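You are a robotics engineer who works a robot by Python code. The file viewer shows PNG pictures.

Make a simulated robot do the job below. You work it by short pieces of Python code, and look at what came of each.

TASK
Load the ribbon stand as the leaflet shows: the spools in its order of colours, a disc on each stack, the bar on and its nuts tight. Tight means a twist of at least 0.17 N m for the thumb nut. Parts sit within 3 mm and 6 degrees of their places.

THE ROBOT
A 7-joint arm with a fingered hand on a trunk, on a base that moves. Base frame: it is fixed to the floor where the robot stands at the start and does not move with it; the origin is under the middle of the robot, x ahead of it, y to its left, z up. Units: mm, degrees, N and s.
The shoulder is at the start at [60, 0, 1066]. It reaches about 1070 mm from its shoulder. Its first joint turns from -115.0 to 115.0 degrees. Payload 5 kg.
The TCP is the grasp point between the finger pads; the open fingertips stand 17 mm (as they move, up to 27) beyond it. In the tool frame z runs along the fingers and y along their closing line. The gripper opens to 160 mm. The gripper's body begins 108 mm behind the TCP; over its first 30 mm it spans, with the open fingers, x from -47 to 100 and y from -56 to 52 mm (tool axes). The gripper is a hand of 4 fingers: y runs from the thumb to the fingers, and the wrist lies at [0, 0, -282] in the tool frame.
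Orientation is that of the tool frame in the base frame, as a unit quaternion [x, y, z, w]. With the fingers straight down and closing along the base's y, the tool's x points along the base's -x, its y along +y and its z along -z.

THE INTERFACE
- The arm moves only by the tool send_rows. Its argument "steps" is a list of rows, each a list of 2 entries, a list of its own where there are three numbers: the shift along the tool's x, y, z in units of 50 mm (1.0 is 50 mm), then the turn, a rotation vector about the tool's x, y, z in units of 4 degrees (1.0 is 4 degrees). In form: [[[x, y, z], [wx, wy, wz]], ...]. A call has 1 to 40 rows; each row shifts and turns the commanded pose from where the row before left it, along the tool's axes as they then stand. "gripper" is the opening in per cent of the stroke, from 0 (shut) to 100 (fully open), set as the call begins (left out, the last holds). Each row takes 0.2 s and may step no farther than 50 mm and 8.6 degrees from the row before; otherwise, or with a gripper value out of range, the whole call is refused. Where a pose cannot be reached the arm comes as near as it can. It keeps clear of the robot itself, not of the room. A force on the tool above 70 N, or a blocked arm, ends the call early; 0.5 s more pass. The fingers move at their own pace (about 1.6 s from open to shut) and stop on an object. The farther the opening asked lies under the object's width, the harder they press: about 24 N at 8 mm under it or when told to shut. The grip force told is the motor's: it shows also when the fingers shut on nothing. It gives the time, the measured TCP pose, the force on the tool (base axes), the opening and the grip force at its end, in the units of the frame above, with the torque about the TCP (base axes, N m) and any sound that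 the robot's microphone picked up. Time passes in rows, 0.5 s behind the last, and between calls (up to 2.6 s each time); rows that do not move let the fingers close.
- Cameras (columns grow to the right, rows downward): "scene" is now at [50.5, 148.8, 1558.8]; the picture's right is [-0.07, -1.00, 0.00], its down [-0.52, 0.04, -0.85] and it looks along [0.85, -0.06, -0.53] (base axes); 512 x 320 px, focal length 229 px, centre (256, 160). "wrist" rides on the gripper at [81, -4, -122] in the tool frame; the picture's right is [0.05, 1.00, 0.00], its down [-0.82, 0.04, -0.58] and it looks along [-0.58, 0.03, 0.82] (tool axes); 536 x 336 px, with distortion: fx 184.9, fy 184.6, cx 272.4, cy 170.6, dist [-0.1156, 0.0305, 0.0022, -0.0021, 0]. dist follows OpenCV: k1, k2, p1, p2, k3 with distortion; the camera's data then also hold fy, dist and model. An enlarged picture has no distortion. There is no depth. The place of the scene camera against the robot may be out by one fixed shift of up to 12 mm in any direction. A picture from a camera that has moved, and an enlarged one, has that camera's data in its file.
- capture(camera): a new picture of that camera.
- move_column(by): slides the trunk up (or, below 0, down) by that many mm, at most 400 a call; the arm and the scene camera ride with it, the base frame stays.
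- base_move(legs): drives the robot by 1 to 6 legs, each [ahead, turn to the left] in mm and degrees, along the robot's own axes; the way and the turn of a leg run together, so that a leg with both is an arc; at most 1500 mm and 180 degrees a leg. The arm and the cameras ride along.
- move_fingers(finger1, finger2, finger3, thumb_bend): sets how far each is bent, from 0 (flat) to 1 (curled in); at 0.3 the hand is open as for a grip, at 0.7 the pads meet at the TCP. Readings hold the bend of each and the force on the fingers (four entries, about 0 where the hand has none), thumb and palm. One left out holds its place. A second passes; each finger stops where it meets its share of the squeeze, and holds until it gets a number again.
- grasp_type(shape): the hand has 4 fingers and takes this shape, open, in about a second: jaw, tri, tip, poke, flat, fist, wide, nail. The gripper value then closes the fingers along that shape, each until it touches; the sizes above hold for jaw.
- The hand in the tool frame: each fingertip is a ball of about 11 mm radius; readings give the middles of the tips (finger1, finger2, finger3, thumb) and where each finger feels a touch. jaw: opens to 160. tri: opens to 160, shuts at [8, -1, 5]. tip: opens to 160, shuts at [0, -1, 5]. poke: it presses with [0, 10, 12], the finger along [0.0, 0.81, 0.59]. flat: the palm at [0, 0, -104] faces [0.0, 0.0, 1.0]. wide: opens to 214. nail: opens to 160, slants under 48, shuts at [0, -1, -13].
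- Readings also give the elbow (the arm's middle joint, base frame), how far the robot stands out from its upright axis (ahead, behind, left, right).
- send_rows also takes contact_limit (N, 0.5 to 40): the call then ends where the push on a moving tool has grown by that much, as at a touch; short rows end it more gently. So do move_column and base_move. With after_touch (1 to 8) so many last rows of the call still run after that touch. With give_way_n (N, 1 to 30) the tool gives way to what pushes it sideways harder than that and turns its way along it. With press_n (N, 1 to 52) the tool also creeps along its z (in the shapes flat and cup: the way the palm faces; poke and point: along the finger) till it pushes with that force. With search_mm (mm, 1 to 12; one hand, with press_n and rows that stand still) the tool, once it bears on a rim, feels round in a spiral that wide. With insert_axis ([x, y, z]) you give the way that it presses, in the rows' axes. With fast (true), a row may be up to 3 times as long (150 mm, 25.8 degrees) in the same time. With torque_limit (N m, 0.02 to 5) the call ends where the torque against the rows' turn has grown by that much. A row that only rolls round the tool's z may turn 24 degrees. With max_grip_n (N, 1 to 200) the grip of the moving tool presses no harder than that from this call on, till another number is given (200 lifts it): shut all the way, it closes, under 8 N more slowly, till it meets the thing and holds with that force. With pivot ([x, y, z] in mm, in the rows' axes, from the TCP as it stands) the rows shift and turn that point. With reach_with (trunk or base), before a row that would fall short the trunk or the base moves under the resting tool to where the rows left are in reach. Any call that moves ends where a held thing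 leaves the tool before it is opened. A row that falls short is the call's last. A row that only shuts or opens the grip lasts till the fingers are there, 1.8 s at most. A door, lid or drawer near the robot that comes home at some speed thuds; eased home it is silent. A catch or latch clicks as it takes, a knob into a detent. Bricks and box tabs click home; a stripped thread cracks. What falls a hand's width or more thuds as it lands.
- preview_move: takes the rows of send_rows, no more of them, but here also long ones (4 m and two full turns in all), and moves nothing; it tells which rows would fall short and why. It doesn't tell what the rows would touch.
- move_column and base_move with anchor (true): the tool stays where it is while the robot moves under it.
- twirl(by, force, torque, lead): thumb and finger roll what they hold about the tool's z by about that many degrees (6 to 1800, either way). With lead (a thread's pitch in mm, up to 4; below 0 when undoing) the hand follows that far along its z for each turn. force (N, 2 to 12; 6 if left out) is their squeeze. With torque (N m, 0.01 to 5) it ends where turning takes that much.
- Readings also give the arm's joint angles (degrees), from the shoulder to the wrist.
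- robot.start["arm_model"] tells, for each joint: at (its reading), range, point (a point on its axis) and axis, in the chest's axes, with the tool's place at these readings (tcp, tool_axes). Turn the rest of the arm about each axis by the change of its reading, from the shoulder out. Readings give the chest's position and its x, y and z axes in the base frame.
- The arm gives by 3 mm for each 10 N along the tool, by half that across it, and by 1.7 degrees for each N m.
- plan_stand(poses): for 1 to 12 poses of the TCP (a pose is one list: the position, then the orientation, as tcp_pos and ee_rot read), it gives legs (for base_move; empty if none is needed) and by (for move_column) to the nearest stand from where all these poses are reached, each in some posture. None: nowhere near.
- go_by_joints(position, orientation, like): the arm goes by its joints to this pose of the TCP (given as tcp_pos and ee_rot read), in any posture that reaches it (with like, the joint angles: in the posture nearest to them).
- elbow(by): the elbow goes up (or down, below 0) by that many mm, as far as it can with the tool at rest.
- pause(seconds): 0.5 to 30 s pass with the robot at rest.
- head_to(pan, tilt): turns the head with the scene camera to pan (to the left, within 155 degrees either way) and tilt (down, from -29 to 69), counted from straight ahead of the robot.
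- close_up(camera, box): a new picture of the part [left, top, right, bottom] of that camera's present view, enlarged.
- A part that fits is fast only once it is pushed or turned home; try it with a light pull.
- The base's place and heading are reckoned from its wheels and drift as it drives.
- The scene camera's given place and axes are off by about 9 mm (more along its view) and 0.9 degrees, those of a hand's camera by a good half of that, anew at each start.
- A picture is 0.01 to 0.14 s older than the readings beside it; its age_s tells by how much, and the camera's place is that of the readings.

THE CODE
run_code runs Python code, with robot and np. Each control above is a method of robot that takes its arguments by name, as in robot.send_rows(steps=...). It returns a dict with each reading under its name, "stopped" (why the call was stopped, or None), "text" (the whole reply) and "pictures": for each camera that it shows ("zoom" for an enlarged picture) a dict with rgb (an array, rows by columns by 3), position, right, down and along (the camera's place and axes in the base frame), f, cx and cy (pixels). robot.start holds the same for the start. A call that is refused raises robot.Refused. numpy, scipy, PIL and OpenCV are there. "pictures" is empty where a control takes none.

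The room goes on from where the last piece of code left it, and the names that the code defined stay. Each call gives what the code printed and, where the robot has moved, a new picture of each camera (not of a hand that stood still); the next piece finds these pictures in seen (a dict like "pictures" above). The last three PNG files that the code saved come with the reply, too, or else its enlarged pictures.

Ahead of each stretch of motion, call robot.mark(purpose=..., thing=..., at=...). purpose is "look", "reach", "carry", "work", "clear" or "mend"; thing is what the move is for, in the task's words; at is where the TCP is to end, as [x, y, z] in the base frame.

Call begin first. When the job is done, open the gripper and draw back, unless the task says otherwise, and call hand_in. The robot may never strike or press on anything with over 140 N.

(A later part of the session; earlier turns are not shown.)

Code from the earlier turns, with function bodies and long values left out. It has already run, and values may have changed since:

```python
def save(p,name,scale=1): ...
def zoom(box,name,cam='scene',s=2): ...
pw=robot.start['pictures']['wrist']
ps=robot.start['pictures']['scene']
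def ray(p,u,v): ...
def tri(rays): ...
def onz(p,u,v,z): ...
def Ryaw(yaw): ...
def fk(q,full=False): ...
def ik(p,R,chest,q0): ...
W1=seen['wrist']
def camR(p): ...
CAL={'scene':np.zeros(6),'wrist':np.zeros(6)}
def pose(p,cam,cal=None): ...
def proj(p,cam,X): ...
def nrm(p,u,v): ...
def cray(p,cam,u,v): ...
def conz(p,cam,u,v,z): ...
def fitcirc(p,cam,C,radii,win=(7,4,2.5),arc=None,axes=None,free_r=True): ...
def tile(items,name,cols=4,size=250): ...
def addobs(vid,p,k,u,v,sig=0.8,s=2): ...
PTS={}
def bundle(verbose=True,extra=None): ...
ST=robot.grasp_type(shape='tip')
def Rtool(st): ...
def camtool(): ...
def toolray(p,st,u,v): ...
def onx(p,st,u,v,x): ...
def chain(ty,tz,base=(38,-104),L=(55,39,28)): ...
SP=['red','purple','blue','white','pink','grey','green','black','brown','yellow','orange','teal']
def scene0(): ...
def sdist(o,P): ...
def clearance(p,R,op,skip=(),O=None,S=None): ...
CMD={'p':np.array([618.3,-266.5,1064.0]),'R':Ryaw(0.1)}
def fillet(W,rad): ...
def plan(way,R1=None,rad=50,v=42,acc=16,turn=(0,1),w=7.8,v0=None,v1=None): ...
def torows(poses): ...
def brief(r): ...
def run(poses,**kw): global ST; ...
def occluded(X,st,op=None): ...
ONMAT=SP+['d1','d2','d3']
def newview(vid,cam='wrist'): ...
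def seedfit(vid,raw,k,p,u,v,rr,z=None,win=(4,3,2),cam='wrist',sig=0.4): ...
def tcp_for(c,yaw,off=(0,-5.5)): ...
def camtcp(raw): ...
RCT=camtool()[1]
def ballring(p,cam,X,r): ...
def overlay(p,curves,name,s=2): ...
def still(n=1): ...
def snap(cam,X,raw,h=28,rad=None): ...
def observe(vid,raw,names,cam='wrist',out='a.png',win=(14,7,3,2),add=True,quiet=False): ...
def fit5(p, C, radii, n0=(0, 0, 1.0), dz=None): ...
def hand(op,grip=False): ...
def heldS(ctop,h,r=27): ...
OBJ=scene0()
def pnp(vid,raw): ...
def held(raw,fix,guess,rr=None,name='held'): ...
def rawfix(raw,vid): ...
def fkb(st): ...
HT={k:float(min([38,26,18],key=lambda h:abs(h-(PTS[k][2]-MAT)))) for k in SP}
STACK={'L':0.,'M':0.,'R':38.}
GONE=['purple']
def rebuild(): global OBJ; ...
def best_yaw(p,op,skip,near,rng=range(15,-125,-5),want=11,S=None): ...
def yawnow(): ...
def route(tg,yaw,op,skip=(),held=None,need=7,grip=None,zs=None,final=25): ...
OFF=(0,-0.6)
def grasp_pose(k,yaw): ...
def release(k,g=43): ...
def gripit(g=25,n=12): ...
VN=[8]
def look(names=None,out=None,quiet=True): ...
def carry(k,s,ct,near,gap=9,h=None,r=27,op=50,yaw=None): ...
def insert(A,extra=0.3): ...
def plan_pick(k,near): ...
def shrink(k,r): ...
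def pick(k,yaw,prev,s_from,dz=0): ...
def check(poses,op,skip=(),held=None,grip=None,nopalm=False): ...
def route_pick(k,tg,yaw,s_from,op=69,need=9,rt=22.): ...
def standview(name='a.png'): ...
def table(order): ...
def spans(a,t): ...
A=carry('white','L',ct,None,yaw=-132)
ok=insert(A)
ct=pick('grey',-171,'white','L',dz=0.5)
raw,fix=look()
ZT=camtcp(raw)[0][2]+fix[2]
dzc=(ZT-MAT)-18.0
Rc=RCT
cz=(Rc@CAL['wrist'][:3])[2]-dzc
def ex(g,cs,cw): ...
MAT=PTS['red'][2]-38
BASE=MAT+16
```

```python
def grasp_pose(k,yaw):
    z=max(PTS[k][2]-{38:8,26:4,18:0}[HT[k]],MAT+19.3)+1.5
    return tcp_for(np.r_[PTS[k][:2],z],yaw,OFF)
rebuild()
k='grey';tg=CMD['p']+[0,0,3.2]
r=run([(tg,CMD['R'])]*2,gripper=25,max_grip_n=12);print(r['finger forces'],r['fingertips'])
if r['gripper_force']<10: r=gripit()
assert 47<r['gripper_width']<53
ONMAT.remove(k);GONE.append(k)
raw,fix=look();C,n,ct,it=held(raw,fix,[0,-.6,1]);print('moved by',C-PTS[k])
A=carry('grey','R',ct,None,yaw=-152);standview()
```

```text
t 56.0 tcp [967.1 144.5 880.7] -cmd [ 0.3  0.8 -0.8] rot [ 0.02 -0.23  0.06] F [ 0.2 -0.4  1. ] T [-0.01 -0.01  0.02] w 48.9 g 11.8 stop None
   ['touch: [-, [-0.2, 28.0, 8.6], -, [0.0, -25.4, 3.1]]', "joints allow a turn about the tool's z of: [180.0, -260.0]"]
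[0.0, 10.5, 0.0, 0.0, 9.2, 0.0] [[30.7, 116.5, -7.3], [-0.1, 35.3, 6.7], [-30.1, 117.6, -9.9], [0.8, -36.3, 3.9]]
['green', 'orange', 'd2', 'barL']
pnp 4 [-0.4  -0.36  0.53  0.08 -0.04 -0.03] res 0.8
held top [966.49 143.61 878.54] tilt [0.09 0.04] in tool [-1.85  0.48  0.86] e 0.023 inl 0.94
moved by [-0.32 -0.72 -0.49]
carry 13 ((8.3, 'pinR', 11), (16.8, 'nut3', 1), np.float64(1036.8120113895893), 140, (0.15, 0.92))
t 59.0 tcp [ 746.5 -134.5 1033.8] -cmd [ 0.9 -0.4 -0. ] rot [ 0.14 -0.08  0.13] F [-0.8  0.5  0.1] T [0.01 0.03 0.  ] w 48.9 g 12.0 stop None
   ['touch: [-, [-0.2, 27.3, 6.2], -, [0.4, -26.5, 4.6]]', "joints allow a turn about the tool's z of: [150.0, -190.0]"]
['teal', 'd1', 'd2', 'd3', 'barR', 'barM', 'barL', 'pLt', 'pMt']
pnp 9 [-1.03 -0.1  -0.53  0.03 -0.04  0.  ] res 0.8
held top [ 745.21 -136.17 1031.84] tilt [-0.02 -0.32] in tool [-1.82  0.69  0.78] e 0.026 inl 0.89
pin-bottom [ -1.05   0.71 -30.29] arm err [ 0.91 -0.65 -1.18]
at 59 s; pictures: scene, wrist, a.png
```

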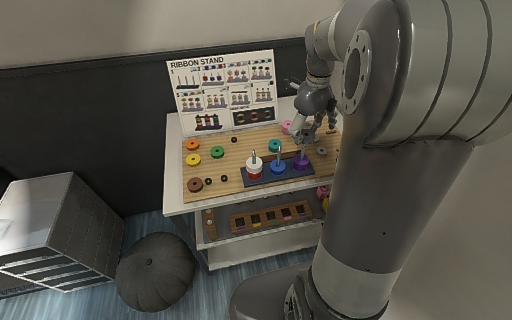

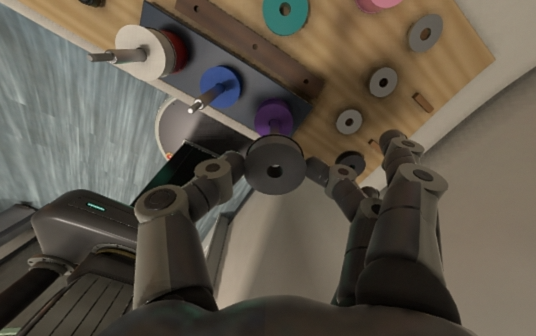

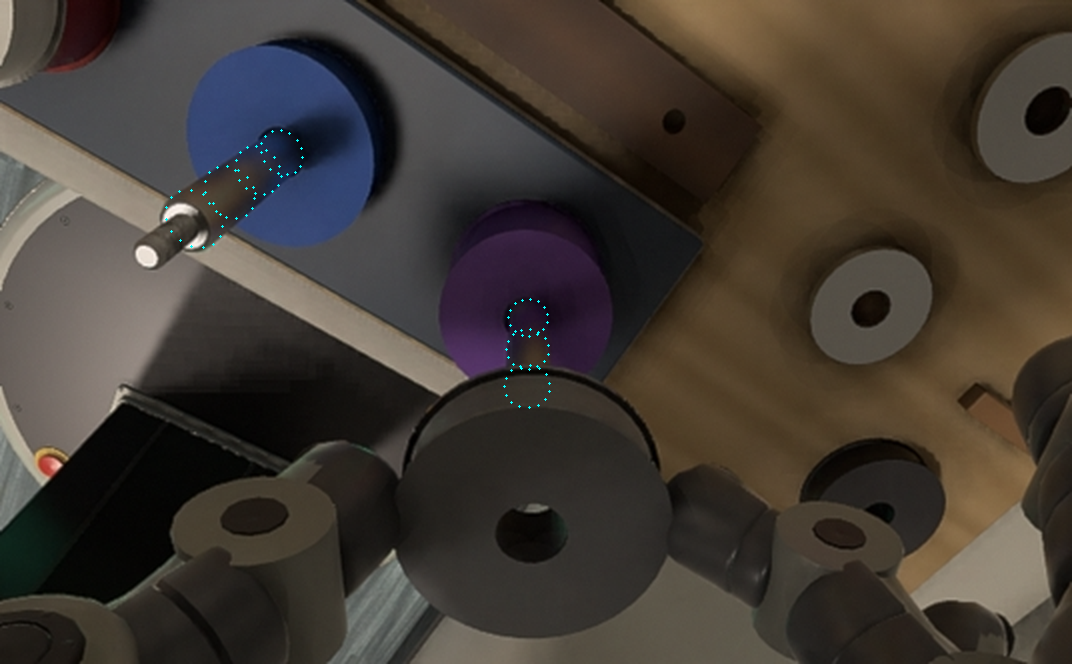

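```python
ok=insert(A,extra=0.6);assert ok
ct=pick('pink',-138,'grey','R')
A=carry('pink','M',ct,None,yaw=-122);standview()
```

```text
corr [-0.59  0.39] z [1030. 1023. 1015. 1007.  999.  987.  967.  947.  935.]
t 61.3 tcp [ 745.4 -133.3  935. ] -cmd [ 0.4  0.4 -0.3] rot [ 0.14 -0.08  0.02] F [-0.4  0.4  0.1] T [ 0.   -0.01 -0.01] w 48.9 g 11.6 stop None
   ['touch: [-, [0.0, 26.5, 6.5], -, [-0.4, -26.9, 4.5]]', "joints allow a turn about the tool's z of: [260.0, -210.0]"]
held top [ 744.15 -135.44  933.21] tilt [ 0.24 -0.21] in tool [-1.91  0.7   0.68] e 0.042 inl 0.67
gap under 0.3 slip [-0.1   0.01 -0.1 ]
end clearance 11.9
route 9 rows ((9.5, 'pinM', 3), np.float64(970.287991934343), np.float64(952.3544520606512), 35, 35)
[[747.0, -134.0, 950.0], [768.0, -137.0, 967.0], [808.0, -142.0, 965.0], [847.0, -147.0, 961.0], [887.0, -152.0, 958.0], [926.0, -158.0, 953.0], [948.0, -160.0, 928.0], [949.0, -161.0, 904.0], [949.0, -161.0, 892.0]]
t 62.8 tcp [ 745.5 -133.3  935. ] -cmd [ 0.5  0.4 -0.3] rot [ 0.03 -0.11  0.02] F [-0.3  0.   0.5] T [-0.02 -0.01  0.01] w 68.3 g 0.1 stop None
   ['mean force: [-0.1, -0.31, -0.06]', "joints allow a turn about the tool's z of: [260.0, -210.0]"]
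t 65.1 tcp [ 948.5 -159.4  892.2] -cmd [-0.7  1.1 -0.2] rot [-0.04  0.11 -0.06] F [ 0.8 -0.1  0.2] T [-0.01 -0.04  0.02] w 68.4 g 0.1 stop None
   ["joints allow a turn about the tool's z of: [240.0, -200.0]"]
t 66.4 tcp [ 948.9 -159.4  891.7] -cmd [-0.3  1.1 -0.7] rot [-0.04  0.11 -0.06] F [ 0.2 -0.2 -0.4] T [-0.03 -0.01  0.  ] w 49.4 g 11.7 stop None
   ['mean force: [-0.11, 0.23, 0.03]', 'touch: [-, [1.2, 25.5, 6.3], -, [-1.1, -28.7, 4.7]]', "joints allow a turn about the tool's z of: [240.0, -200.0]"]
   fingers [0.1, 10.7, 0.1, 0.0, 10.8, 0.0] [[29.4, 108.3, -3.0], [-0.4, 34.2, 6.2], [-30.4, 108.0, -1.3], [0.7, -36.8, 3.2]]
['black', 'teal', 'd1', 'd2', 'd3', 'barM', 'barL']
pnp 7 [-0.94 -0.03  0.57 -0.05  0.11  0.08] res 0.4
held top [ 948.18 -159.92  898.72] tilt [-0.14  0.09] in tool [-1.29 -0.49 -8.76] e 0.025 inl 0.94
moved by [-0.63  0.16 -0.13]
carry 11 ((8.3, 'pinM', 9), (28.3, 'd3', 1), np.float64(1047.1922229795375), 140, (0.15, 0.92))
t 69.1 tcp [ 748.7  -49.8 1042.5] -cmd [ 1.4 -0.3 -1.7] rot [ 0.   0.  -0.1] F [ 0.2  0.  -0.8] T [ 0.03  0.01 -0.01] w 49.3 g 12.0 stop None
   ['touch: [-, [1.0, 25.9, 5.3], -, [-1.3, -27.5, 3.8]]', "joints allow a turn about the tool's z of: [170.0, -170.0]"]
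['black', 'teal', 'd2', 'barR', 'barM', 'barL', 'pLt', 'pRt']
pnp 8 [ 0.11 -0.72  0.41 -0.04 -0.06 -0.03] res 2.1
held top [ 748.25  -49.66 1050.14] tilt [-0.23 -0.28] in tool [-0.92 -0.36 -8.71] e 0.022 inl 0.91
pin-bottom [ -2.23  -0.84 -28.56] arm err [ 1.77  0.42 -2.77]
at 69 s; pictures: scene, wrist, a.png
```

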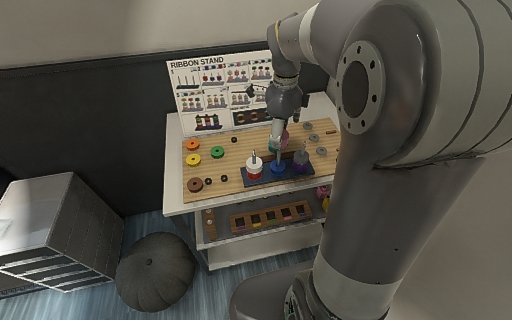

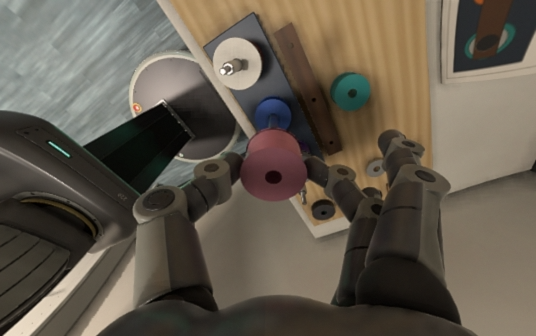

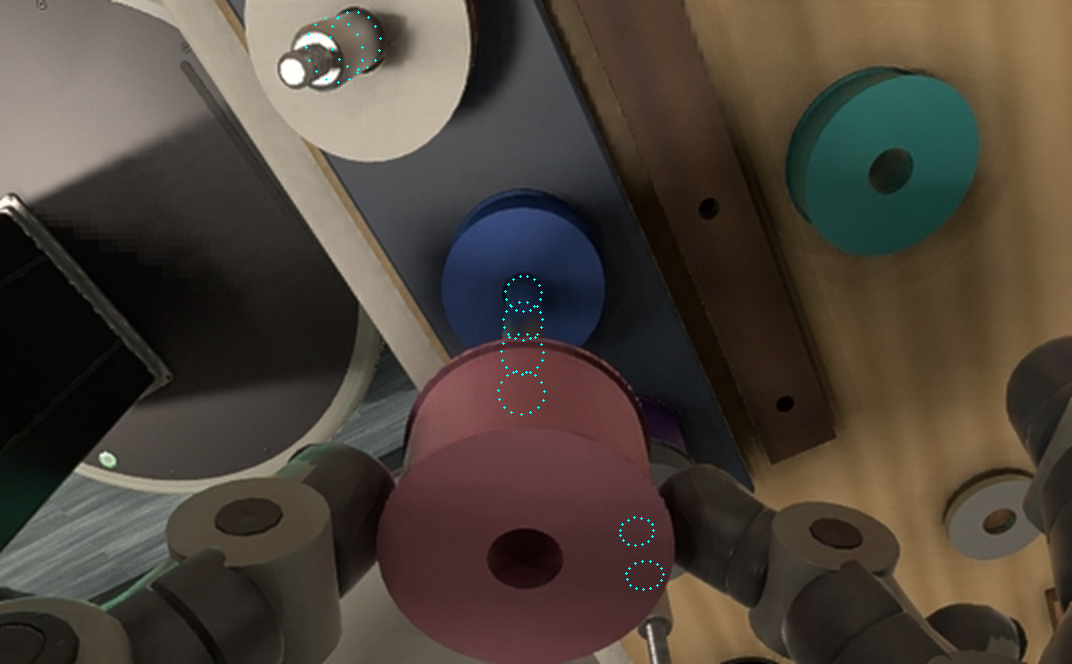

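```python
ok=insert(A,extra=0.6);assert ok
ct=pick('green',-108,'pink','M')
A=carry('green','L',ct,None,yaw=-120);standview()
```

```text
corr [-1.34 -0.63] z [1040. 1033. 1025. 1017. 1009.  999.  981.  962.  944.  934.]
t 71.6 tcp [745.4 -49.7 934.9] -cmd [-0.5  0.4  1.1] rot [ 0.04  0.16 -0.2 ] F [ 0.2 -0.4  0. ] T [0.03 0.   0.  ] w 49.3 g 11.6 stop None
   ['touch: [-, [1.5, 25.9, 6.1], -, [-1.4, -27.5, 4.0]]', "joints allow a turn about the tool's z of: [170.0, -190.0]"]
held top [746.37 -49.78 941.92] tilt [-0.14 -0.11] in tool [-0.91 -0.43 -8.7 ] e 0.042 inl 0.62
gap under 1.0 slip [ 0.01 -0.07  0.01]
end clearance 11.9
route 12 rows ((10.2, 'stackM', 1), np.float64(1058.7813137207613), np.float64(998.7813137207613), 110, np.float64(92.0860720572415))
[[746.0, -50.0, 950.0], [748.0, -48.0, 981.0], [758.0, -34.0, 1019.0], [780.0, -4.0, 1037.0], [805.0, 29.0, 1034.0], [829.0, 62.0, 1025.0], [853.0, 94.0, 1013.0], [874.0, 123.0, 991.0], [888.0, 141.0, 957.0], [893.0, 148.0, 920.0], [893.0, 148.0, 894.0], [893.0, 148.0, 882.0]]
t 73.1 tcp [745.5 -49.6 934.6] -cmd [-0.4  0.5  0.8] rot [ 0.1   0.06 -0.2 ] F [0.  0.3 0. ] T [0.02 0.   0.  ] w 68.0 g 0.0 stop None
   ['mean force: [0.21, 0.1, -0.11]', "joints allow a turn about the tool's z of: [170.0, -190.0]"]
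t 75.9 tcp [895.2 149.4 880.2] -cmd [ 1.7  1.  -1.5] rot [ 0.05  0.32 -0.14] F [ 0.1 -0.3  0.4] T [-0.01 -0.01  0.02] w 68.1 g 0.1 stop None
   ["joints allow a turn about the tool's z of: [250.0, -210.0]"]
t 77.0 tcp [895.1 149.2 880.4] -cmd [ 1.6  0.8 -1.3] rot [ 0.03  0.16 -0.14] F [-0.2 -0.3 -0.7] T [0. 0. 0.] w 49.5 g 12.1 stop None
   ['mean force: [0.14, -0.18, -0.06]', 'touch: [-, [-1.8, 26.0, 6.0], -, [0.5, -27.4, 4.1]]', "joints allow a turn about the tool's z of: [250.0, -210.0]"]
   fingers [0.1, 10.5, 0.0, 0.0, 10.5, 0.0] [[29.5, 113.7, -6.3], [0.3, 33.7, 6.4], [-29.2, 113.9, -5.6], [0.1, -37.8, 3.6]]
['brown', 'yellow', 'orange', 'barM', 'barL']
pnp 5 [-0.3  -0.17 -0.36  0.09  0.03  0.  ] res 0.4
held top [893.98 147.67 878.75] tilt [-0.47 -0.09] in tool [-1.64 -0.54  1.27] e 0.034 inl 0.9
moved by [ 1.08 -0.91 -0.18]
carry 10 ((8.3, 'pinL', 8), (23.2, 'nut3', 1), np.float64(1037.2126968058378), 140, (0.15, 0.92))
t 79.5 tcp [ 748.4   35.2 1034. ] -cmd [-1.1 -0.7 -0.2] rot [ 0.31 -0.08  0.26] F [-0.3 -0.6  0.1] T [0.   0.02 0.01] w 49.4 g 12.4 stop None
   ['touch: [-, [-0.7, 26.7, 6.0], -, [0.4, -26.5, 4.0]]', "joints allow a turn about the tool's z of: [160.0, -180.0]"]
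['black', 'teal', 'barM', 'barL', 'pMt', 'pRt']
pnp 6 [-0.65  0.2   0.37  0.02  0.01 -0.04] res 0.3
held top [ 747.88   34.67 1031.91] tilt [-0.18 -0.37] in tool [-1.88 -0.06  1.27] e 0.03 inl 0.81
pin-bottom [  0.23  -0.06 -30.31] arm err [-0.59  0.39 -1.02]
at 79 s; pictures: scene, wrist, a.png
```

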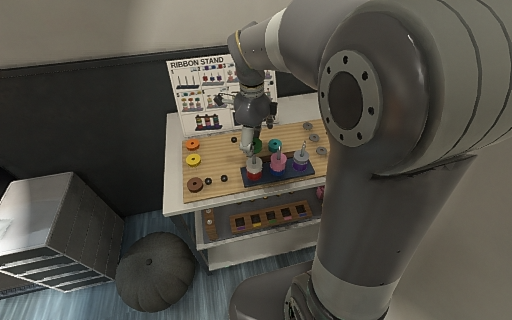

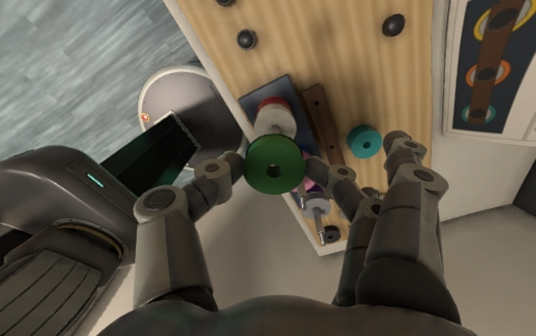

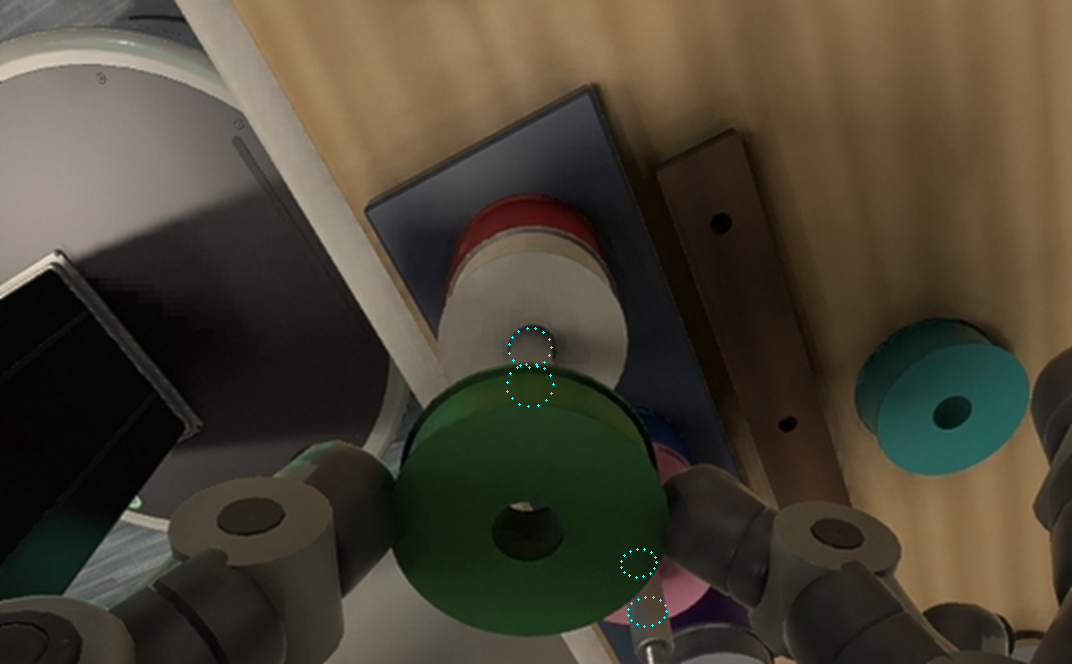

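```python
ok=insert(A,extra=0.6);assert ok
raw,fix=look()
rebuild()
for y in range(-115,-145,-3): print(y,clearance(grasp_pose('brown',y)-[0,0,1.5],Ryaw(y).as_matrix(),69,['brown'],S=hand(69,'both')))
print(PTS['brown'],PTS['nut1'],PTS['nut2'],PTS['nut3'])
zn=zoom([184,166,244,204],'a.png');zn['fix']=np.r_[CAL['shift'],0,0,0];t=np.linspace(0,6.28,30)
overlay(zn,[proj(zn,'scene',np.r_[PTS[k][:2],0]+np.c_[12*np.cos(t),12*np.sin(t),z+0*t]) for k in ('nut1','nut2') for z in (MAT+6,MAT+18)]+[proj(zn,'scene',PTS['brown']+np.c_[27*np.cos(t),27*np.sin(t),0*t])],'a.png')
```

```text
corr [-0.07  0.13] z [1030. 1023. 1015. 1007.  999.  989.  972.  962.]
t 81.5 tcp [748.6  36.9 961.1] -cmd [-0.8  0.9 -0.7] rot [0.2  0.11 0.26] F [-0.2 -0.7  0.2] T [-0.01  0.04  0.  ] w 49.4 g 12.0 stop None
   ['touch: [-, [-0.6, 26.4, 5.4], -, [-0.1, -27.2, 3.9]]', "joints allow a turn about the tool's z of: [160.0, -190.0]"]
held top [749.01  35.67 959.8 ] tilt [0.38 0.38] in tool [-1.33  0.03  0.87] e 0.079 inl 0.64
gap under 0.9 slip [ 0.55  0.09 -0.4 ]
['black', 'barL', 'pLt', 'pMt']
pnp 4 [-0.42  0.11 -0.45  0.   -0.05 -0.06] res 0.3
-115 (np.float64(-9.8), 'yellow')
-118 (np.float64(-9.8), 'yellow')
-121 (np.float64(-9.6), 'yellow')
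-124 (np.float64(-4.2), 'yellow')
-127 (np.float64(1.5), 'yellow')
-130 (np.float64(7.0), 'yellow')
-133 (np.float64(11.1), 'nut1')
-136 (np.float64(8.9), 'nut1')
-139 (np.float64(6.6), 'nut1')
-142 (np.float64(4.3), 'nut1')
[758.7  244.47 879.16] [761.47 197.86 878.57] [760.14 142.18 879.68] [939.03  73.09 881.46]
at 81 s; pictures: scene, wrist, a.png
```

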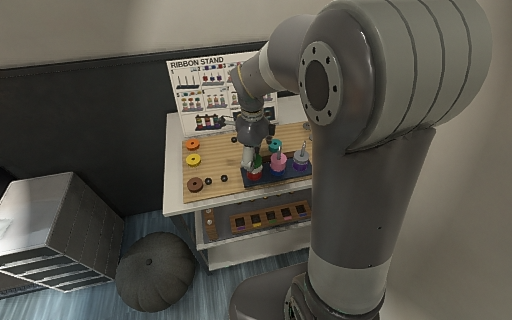

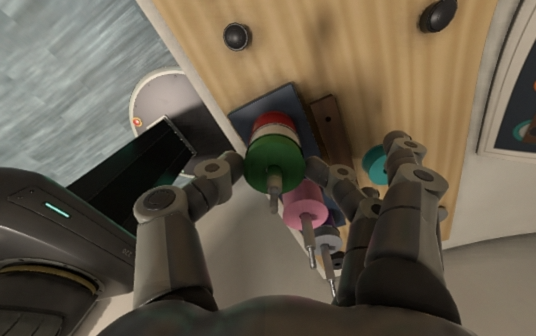

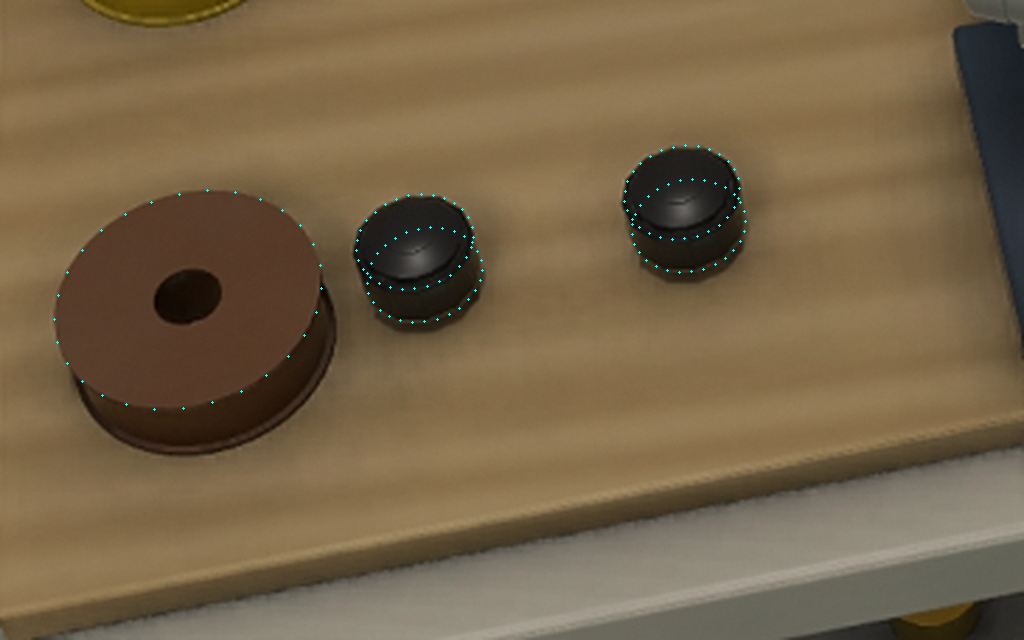

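```python
def carry(k,s,ct,yaw,gap=9,h=None,r=27,op=50):
    rebuild();h=h or HT[k];zs=BASE+STACK[s]+h+ct[2];pin=PTS['p'+s+'s']
    print('place clearance',clearance(np.r_[pin[:2],zs],Ryaw(yaw).as_matrix(),op+19,['pin'+s,'stack'+s],S=hand(op+19,'both')))
    tg=tcp_for(np.r_[pin[:2],PTS['p'+s+'t'][2]+gap+h+ct[2]+1.3],yaw,ct);hs=heldS(ct,h,r)
    p0=CMD['p'];best=None
    for z1 in (tg[2]+3,tg[2]+12):
      for rad in (140,110,80,55,35):
        for turn in ((0.15,0.92),(0.3,0.95),(0.45,0.97)):
          ps=plan([np.r_[p0[:2],z1],np.r_[tg[:2],z1],tg],yaw,rad=[rad,14],turn=turn)
          if best and len(ps)>=len(best[0]): continue
          c1=check(ps[:2],op,held=hs);sv=dict(CMD);CMD['p'],CMD['R']=ps[1];c=check(ps[2:],op,held=hs);CMD.update(sv)
          if c[0]>=7.5 and c1[0]>=5.5: best=(ps,c,c1,z1,rad,turn)
    if best is None: raise RuntimeError('no carry route')
    print('carry',len(best[0]),best[1:])
    robot.mark(purpose='carry',thing=k+' spool' if k in SP else 'disc',at=[float(tg[0]),float(tg[1]),float(zs)])
    rr=run(best[0]);assert rr['stopped'] is None
    raw,fix=look();C,n,ct,it=held(raw,fix,ct,None if k in SP else RD);bot=C-n*h
    e=camtcp(raw)[0]+fix[:3]-CMD['p'];d=pin-bot
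    print('pin-bottom',d,'arm err',e)
    return dict(k=k,s=s,C=C,n=n,ct=ct,bot=bot,e=e,d=d,h=h,it=it)
ct=pick('brown',-133,'green','L')
A=carry('brown','R',ct,-135);standview()
```

```text
end clearance 11.1
route 9 rows ((9.1, 'stackL', 2), np.float64(981.7762610267813), np.float64(941.6952416635198), 35, 35)
[[750.0, 42.0, 974.0], [751.0, 70.0, 975.0], [753.0, 109.0, 968.0], [755.0, 147.0, 960.0], [756.0, 186.0, 953.0], [758.0, 224.0, 943.0], [759.0, 243.0, 916.0], [759.0, 244.0, 893.0], [759.0, 244.0, 882.0]]
t 83.0 tcp [748.5  36.8 961.6] -cmd [-0.9  0.8 -0.2] rot [0.26 0.02 0.26] F [-0.2 -0.5 -0.2] T [-0.05  0.   -0.01] w 68.8 g 0.0 stop None
   ['mean force: [-0.01, -0.11, 0.09]', "joints allow a turn about the tool's z of: [160.0, -190.0]"]
t 85.3 tcp [759.4 243.3 880.9] -cmd [ 0.3 -0.8 -0.8] rot [ 0.05 -0.11  0.13] F [0.2 0.8 0.3] T [ 0.02 -0.03 -0.01] w 68.5 g 0.1 stop None
   ["joints allow a turn about the tool's z of: [230.0, -260.0]"]
t 86.6 tcp [759.5 243.3 881. ] -cmd [ 0.4 -0.8 -0.7] rot [-0.06 -0.15  0.18] F [-0.3 -0.4 -0.6] T [ 0.06  0.01 -0.03] w 49.9 g 12.1 stop None
   ['mean force: [-0.01, 0.24, -0.06]', 'touch: [-, [0.0, 27.0, 5.4], -, [1.6, -27.1, 3.8]]', "joints allow a turn about the tool's z of: [230.0, -260.0]"]
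   fingers [0.0, 10.6, 0.1, 0.1, 10.6, 0.0] [[29.8, 109.5, -2.6], [0.0, 34.5, 6.6], [-29.2, 109.0, -2.6], [0.0, -36.7, 3.6]]
[]
held top [758.29 243.65 879.47] tilt [-0.34  0.15] in tool [-0.72 -0.18  1.3 ] e 0.023 inl 0.88
moved by [-0.4  -0.81  0.32]
place clearance (np.float64(23.3), 'stackM')
carry 14 ((8.3, 'pinR', 12), (6.9, 'nut1', 1), np.float64(1037.2481501945142), 140, (0.15, 0.92))
t 90.0 tcp [ 745.2 -136.4 1033.8] -cmd [ 0.4 -1.4 -0.4] rot [-0.15  0.06  0.28] F [ 0.2 -0.7 -1.2] T [ 0.    0.   -0.01] w 49.2 g 12.4 stop None
   ['touch: [-, [0.1, 26.9, 6.4], -, [1.3, -26.9, 4.3]]', "joints allow a turn about the tool's z of: [170.0, -180.0]"]
['teal', 'd1', 'd2', 'd3', 'barR', 'barM', 'pMt']
pnp 7 [0.03 0.78 0.18 0.22 0.04 0.03] res 1.1
held top [ 744.73 -136.62 1029.96] tilt [0.15 0.  ] in tool [-0.46 -0.22  2.04] e 0.029 inl 0.77
pin-bottom [ -0.52   1.26 -28.41] arm err [ 0.41 -1.47 -2.25]
at 90 s; pictures: scene, wrist, a.png
```

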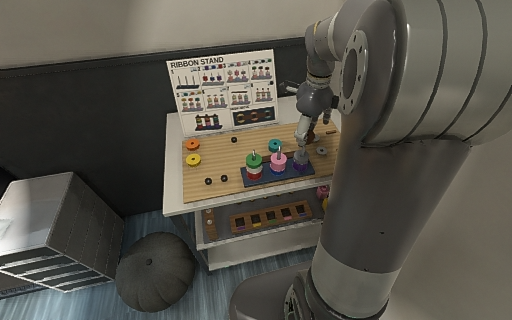

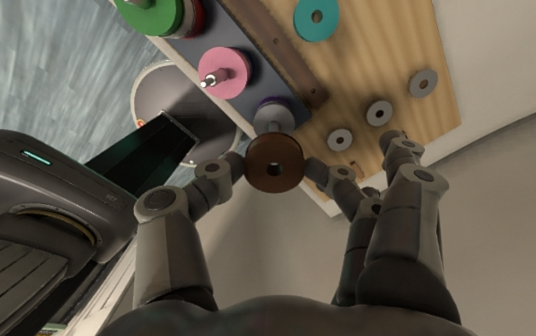

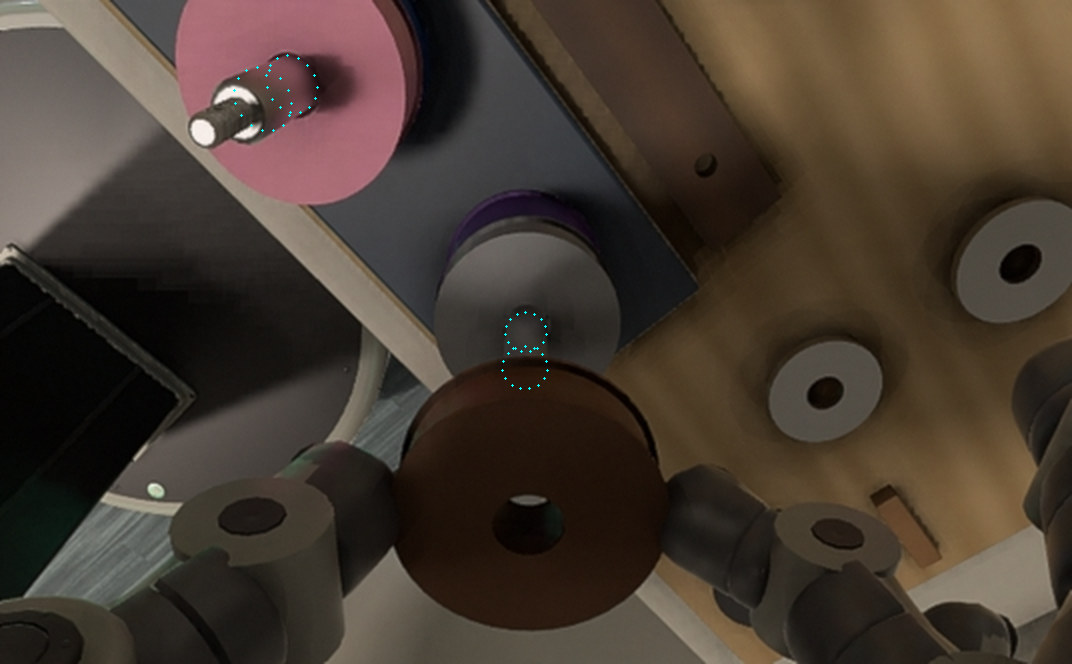

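```python
ok=insert(A,extra=0.6);assert ok
print('wall floor',[conz(pw,'wrist',u/2,v/2,0).round(0) for u,v in [(487,20),(486,120),(487,200)]],[conz(pw,'wrist',u/2,v/2,0).round(0) for u,v in [(481,20),(482,120)]])
print('table',[conz(dict(ps,fix=np.r_[CAL['shift'],0,0,0]),'scene',u/2,v/2,853).round(0) for u,v in [(783,447),(688,314),(391,465),(422,323)]])
W1f=dict(W1);print('table W1',[conz(W1f,'wrist',u,v,853).round(0) for u,v in [(189,123),(217,265)]],'floor',[conz(W1f,'wrist',u,v,0).round(0) for u,v in [(243,10),(243,70),(240,10),(240,70)]])
print('corner rays');
zc=zoom([300,0,400,120],'a.png')
rebuild()
for y in range(-125,-150,-3): print(y,clearance(grasp_pose('black',y)-[0,0,1.5],Ryaw(y).as_matrix(),69,['black'],S=hand(69,'both')),clearance(grasp_pose('black',y)-[0,0,1.5],Ryaw(y).as_matrix(),69,list(OBJ),S=hand(69,'both')))
save(W1,'b.png',2)
```

```text
corr [-0.32  0.53] z [1030. 1023. 1015. 1007.  999.  986.  967.  955.]
t 92.1 tcp [ 745.  -133.7  952.8] -cmd [ 0.5  0.7 -1.7] rot [-0.21 -0.09  0.28] F [-0.9 -0.7 -0.6] T [-0.01  0.01  0.01] w 49.2 g 11.8 stop None
   ['touch: [-, [0.3, 26.9, 6.1], -, [0.0, -27.5, 4.1]]', "joints allow a turn about the tool's z of: [280.0, -190.0]"]
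held top [ 745.34 -134.06  950.55] tilt [-0.02  0.96] in tool [-0.47 -0.08  1.48] e 0.073 inl 0.59
gap under -0.3 slip [-0.01  0.14 -0.56]
wall floor [array([ 115., -441.,    0.]), array([ 355., -451.,    0.]), array([ 586., -456.,    0.])] [array([ 115., -457.,    0.]), array([ 356., -462.,    0.])]
table [array([ 667., -431.,  853.]), array([1194., -447.,  853.]), array([681., 358., 853.]), array([1211.,  349.,  853.])]
table W1 [array([ 661., -431.,  853.]), array([1206., -449.,  853.])] floor [array([ 357., -440.,    0.]), array([ 652., -449.,    0.]), array([ 358., -456.,    0.]), array([ 653., -467.,    0.])]
corner rays
-125 (np.float64(4.8), 'rest0') (np.float64(33.8), 'wall')
-128 (np.float64(6.0), 'rest0') (np.float64(29.4), 'wall')
-131 (np.float64(7.3), 'rest0') (np.float64(25.4), 'wall')
-134 (np.float64(8.8), 'rest0') (np.float64(21.7), 'wall')
-137 (np.float64(10.3), 'rest0') (np.float64(18.2), 'wall')
-140 (np.float64(12.0), 'rest0') (np.float64(15.1), 'wall')
-143 (np.float64(12.2), 'wall') (np.float64(12.2), 'wall')
-146 (np.float64(9.7), 'wall') (np.float64(9.7), 'wall')
-149 (np.float64(7.5), 'wall') (np.float64(7.5), 'wall')
at 92 s; pictures: scene, wrist, a.png, b.png
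```

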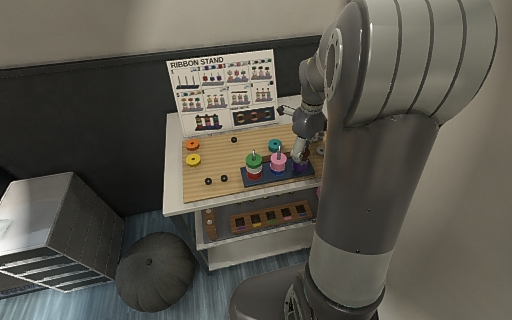

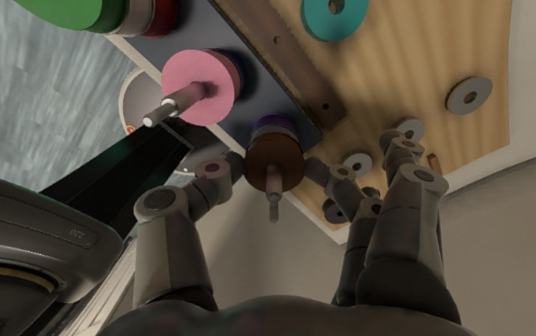

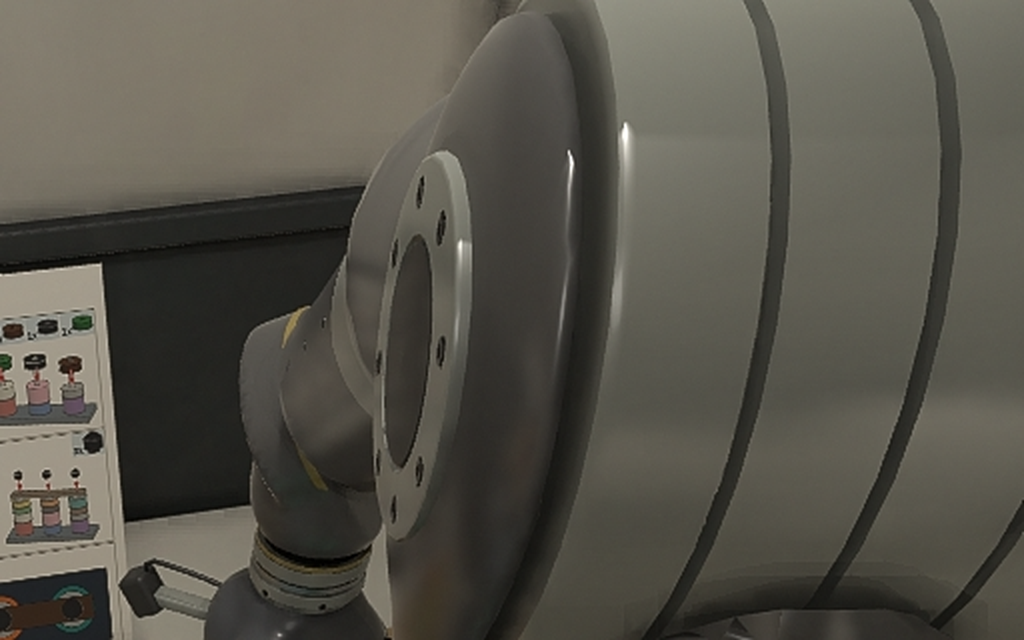

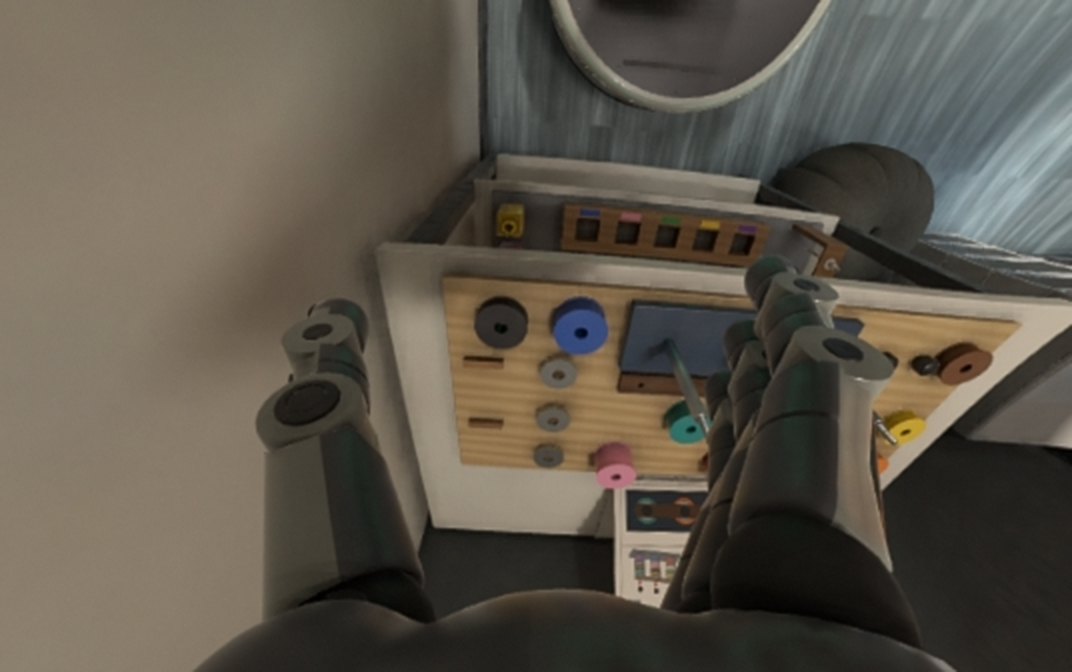

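```python
ct=pick('black',-136,'brown','R')
A=carry('black','M',ct,-134);standview()
```

```text
end clearance 10.4
route 8 rows ((9.0, 'stackR', 2), np.float64(989.5328640628852), np.float64(941.6952416635198), 110, np.float64(35.0))
[[744.0, -139.0, 969.0], [743.0, -168.0, 975.0], [740.0, -209.0, 969.0], [738.0, -248.0, 959.0], [736.0, -287.0, 947.0], [735.0, -308.0, 919.0], [734.0, -310.0, 894.0], [734.0, -310.0, 882.0]]
t 93.6 tcp [ 745.2 -133.6  952.9] -cmd [ 0.7  0.8 -1.6] rot [-0.27 -0.24  0.28] F [-0.1  1.3 -0.1] T [-0.01  0.   -0.02] w 68.4 g 0.0 stop None
   ['mean force: [-0.33, -0.21, -0.19]', "joints allow a turn about the tool's z of: [280.0, -190.0]"]
t 95.7 tcp [ 734.3 -310.6  879.7] -cmd [-0.1 -1.  -2. ] rot [0.06 0.15 0.05] F [-0.6  0.  -0.4] T [-0.03  0.01  0.  ] w 68.5 g 0.0 stop None
   ["joints allow a turn about the tool's z of: [280.0, -190.0]"]
t 96.8 tcp [ 734.3 -310.6  879.7] -cmd [-0.1 -1.  -2. ] rot [-0.04  0.11  0.05] F [-0.2 -0.1  0.7] T [ 0.02 -0.01  0.01] w 50.1 g 12.4 stop None
   ['mean force: [-0.21, -0.1, 0.33]', 'touch: [-, [1.7, 27.0, 5.8], -, [-0.9, -26.5, 4.8]]', "joints allow a turn about the tool's z of: [280.0, -190.0]"]
   fingers [0.0, 10.3, 0.0, 0.1, 10.3, 0.0] [[30.5, 114.8, -6.0], [-0.3, 34.6, 5.9], [-29.7, 112.9, -4.7], [0.5, -37.1, 4.5]]
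['d1']
pnp 1 [-0.34  1.31 -0.    0.03  0.01 -0.  ] res 0.2
held top [ 735.08 -310.39  879.25] tilt [ 0.14 -0.18] in tool [-0.29 -0.32  0.72] e 0.028 inl 0.88
moved by [ 1.06 -1.19  0.55]
place clearance (np.float64(15.8), 'pinR')
carry 11 ((8.3, 'pinM', 9), (18.6, 'rest0', 1), np.float64(1036.67450872916), 140, (0.15, 0.92))
t 99.6 tcp [ 747.1  -50.  1032.4] -cmd [ 0.5  0.3 -1.3] rot [ 0.09 -0.21  0.05] F [-0.6 -0.1 -0.3] T [0.01 0.01 0.01] w 49.6 g 11.6 stop None
   ['touch: [-, [0.2, 26.8, 5.8], -, [-1.3, -27.1, 4.2]]', "joints allow a turn about the tool's z of: [160.0, -190.0]"]
['teal', 'd1', 'd3', 'barR', 'barM', 'barL', 'pLt', 'pRt']
pnp 8 [-0.12  0.24  0.09 -0.06  0.    0.01] res 0.7
held top [ 746.37  -49.95 1029.14] tilt [0.13 0.13] in tool [-0.56  0.18  1.21] e 0.027 inl 0.88
pin-bottom [ -0.15  -0.32 -27.56] arm err [ 0.01  0.9  -3.32]
at 100 s; pictures: scene, wrist, a.png
```

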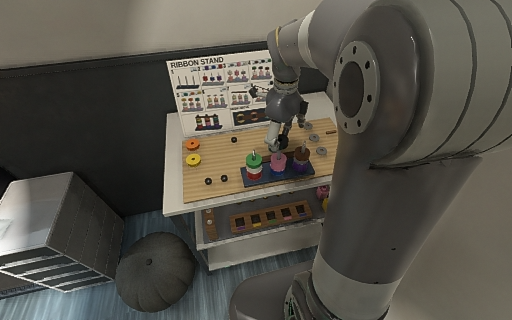

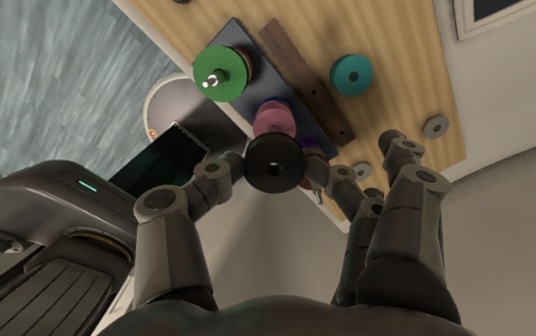

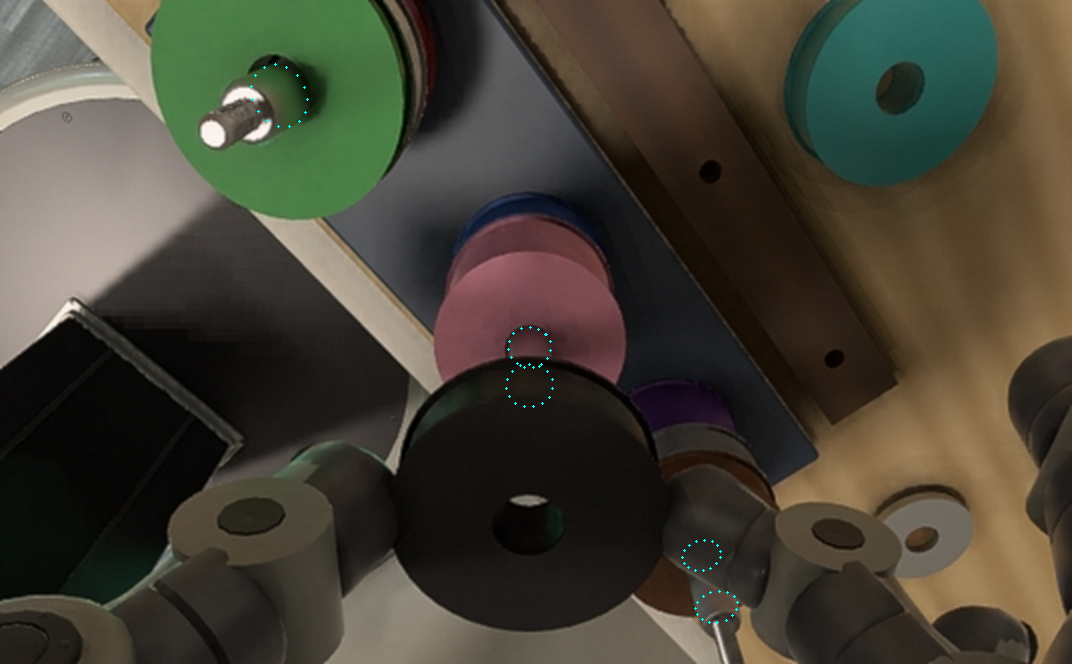

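```python
ok=insert(A,extra=0.6);assert ok
for k,a,b in table([('orange','M'),('yellow','L'),('teal','R')]): print(k,'pick>=10',spans(a,10),'>=14',spans(a,14),'| place>=10',spans(b,10),spans(b,14))
tile([A['it']],'a.png',cols=1,size=100)
```

```text
corr [-0.15  0.13] z [1030. 1023. 1015. 1007.  999.  988.  972.  962.]
t 101.5 tcp [746.5 -49.7 960.6] -cmd [ 0.   0.5 -1.1] rot [ 0.15 -0.06  0.05] F [-1.4 -0.1 -0.1] T [ 0.03 -0.02  0.03] w 49.3 g 11.9 stop None
   ['touch: [-, [0.2, 27.3, 6.5], -, [-1.6, -27.4, 4.4]]', "joints allow a turn about the tool's z of: [160.0, -190.0]"]
held top [748.18 -49.25 957.62] tilt [0.28 0.67] in tool [ 0.31 -0.09  0.58] e 0.094 inl 0.62
gap under -1.3 slip [ 0.87 -0.27 -0.63]
orange pick>=10 [(15, -35), (-165, -215)] >=14 [(15, -35), (-165, -215)] | place>=10 [(-40, -140)] [(-45, -140)]
yellow pick>=10 [(15, -205)] >=14 [(15, -200)] | place>=10 [(-35, -135)] [(-40, -135)]
teal pick>=10 [(-10, -25), (-160, -175)] >=14 [(-10, -20), (-165, -175)] | place>=10 [(-50, -145), (-215, -215)] [(-50, -140)]
at 102 s; pictures: scene, wrist, a.png
```

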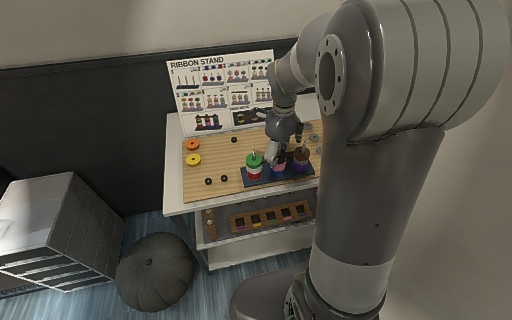

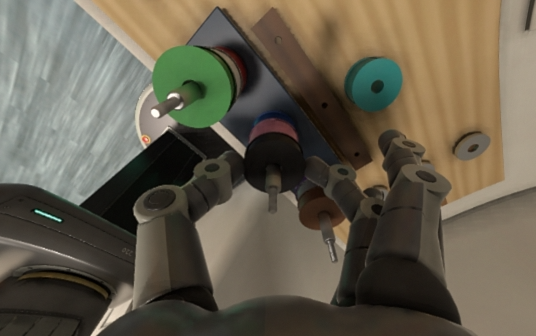

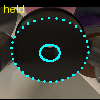

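```python
ct=pick('orange',-167,'black','M')
A=carry('orange','M',ct,-137);standview()
```

```text
end clearance 11.9
route 14 rows ((9.2, 'pinL', 4), np.float64(1056.7073687039165), np.float64(941.6952416635198), 90, np.float64(35.0))
[[747.0, -50.0, 977.0], [750.0, -45.0, 1006.0], [766.0, -24.0, 1033.0], [789.0, 8.0, 1033.0], [812.0, 39.0, 1021.0], [834.0, 70.0, 1009.0], [857.0, 101.0, 997.0], [880.0, 132.0, 984.0], [902.0, 162.0, 972.0], [925.0, 193.0, 960.0], [947.0, 223.0, 946.0], [958.0, 238.0, 917.0], [958.0, 239.0, 894.0], [958.0, 239.0, 882.0]]
t 103.0 tcp [746.6 -49.7 960.7] -cmd [ 0.1  0.5 -1. ] rot [ 0.09 -0.21  0.16] F [ 0.2 -0.4  1.3] T [ 0.01 -0.02  0.03] w 68.0 g 0.1 stop None
   ['mean force: [0.07, -0.22, 0.16]', "joints allow a turn about the tool's z of: [160.0, -190.0]"]
t 106.3 tcp [957.3 239.3 880.7] -cmd [-1.   0.1 -1. ] rot [0.  0.  0.1] F [ 0.1 -0.7  0. ] T [-0.02 -0.04 -0.01] w 68.1 g 0.0 stop None
   ["joints allow a turn about the tool's z of: [170.0, -260.0]"]
t 107.6 tcp [957.5 239.5 880.3] -cmd [-0.8  0.3 -1.4] rot [ 0.01 -0.11  0.21] F [ 0.   0.1 -0.5] T [ 0.01 -0.02 -0.04] w 51.1 g 12.2 stop None
   ['mean force: [0.09, 0.05, 0.32]', 'touch: [-, [-0.1, 26.5, 5.5], -, [-1.0, -27.0, 3.9]]', "joints allow a turn about the tool's z of: [170.0, -260.0]"]
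   fingers [0.0, 10.4, 0.0, 0.1, 10.5, 0.1] [[28.9, 108.8, -2.1], [-0.2, 35.1, 5.3], [-30.1, 108.7, -4.2], [0.1, -36.1, 4.1]]
['yellow', 'd1']
pnp 2 [-0.58 -0.31 -0.2   0.1  -0.   -0.05] res 0.1
held top [958.3  238.79 879.31] tilt [-0.02 -0.08] in tool [-0.72 -0.41  0.12] e 0.024 inl 0.92
moved by [ 0.17 -0.98  0.26]
place clearance (np.float64(18.0), 'pinR')
carry 14 ((8.3, 'pinM', 12), (21.9, 'leaflet', 1), np.float64(1036.068335959135), 140, (0.15, 0.92))
t 110.9 tcp [ 748.1  -49.5 1031.4] -cmd [ 1.1  0.6 -1.7] rot [-0.15  0.06  0.33] F [-0.5 -0.7 -0.2] T [-0.03  0.02  0.  ] w 50.4 g 12.5 stop None
   ['touch: [-, [-0.4, 26.8, 4.7], -, [-1.2, -27.5, 3.9]]', "joints allow a turn about the tool's z of: [150.0, -190.0]"]
['teal', 'd1', 'd3', 'barR', 'barM', 'barL', 'pLt', 'pRt']
pnp 8 [-0.45 -0.07 -0.56  0.03 -0.04  0.02] res 0.6
held top [ 747.49  -50.33 1029.77] tilt [-0.28  0.29] in tool [-0.64 -0.03  0.34] e 0.03 inl 0.91
pin-bottom [ -1.4    0.11 -28.19] arm err [ 0.99  0.21 -2.96]
at 111 s; pictures: scene, wrist, a.png
```

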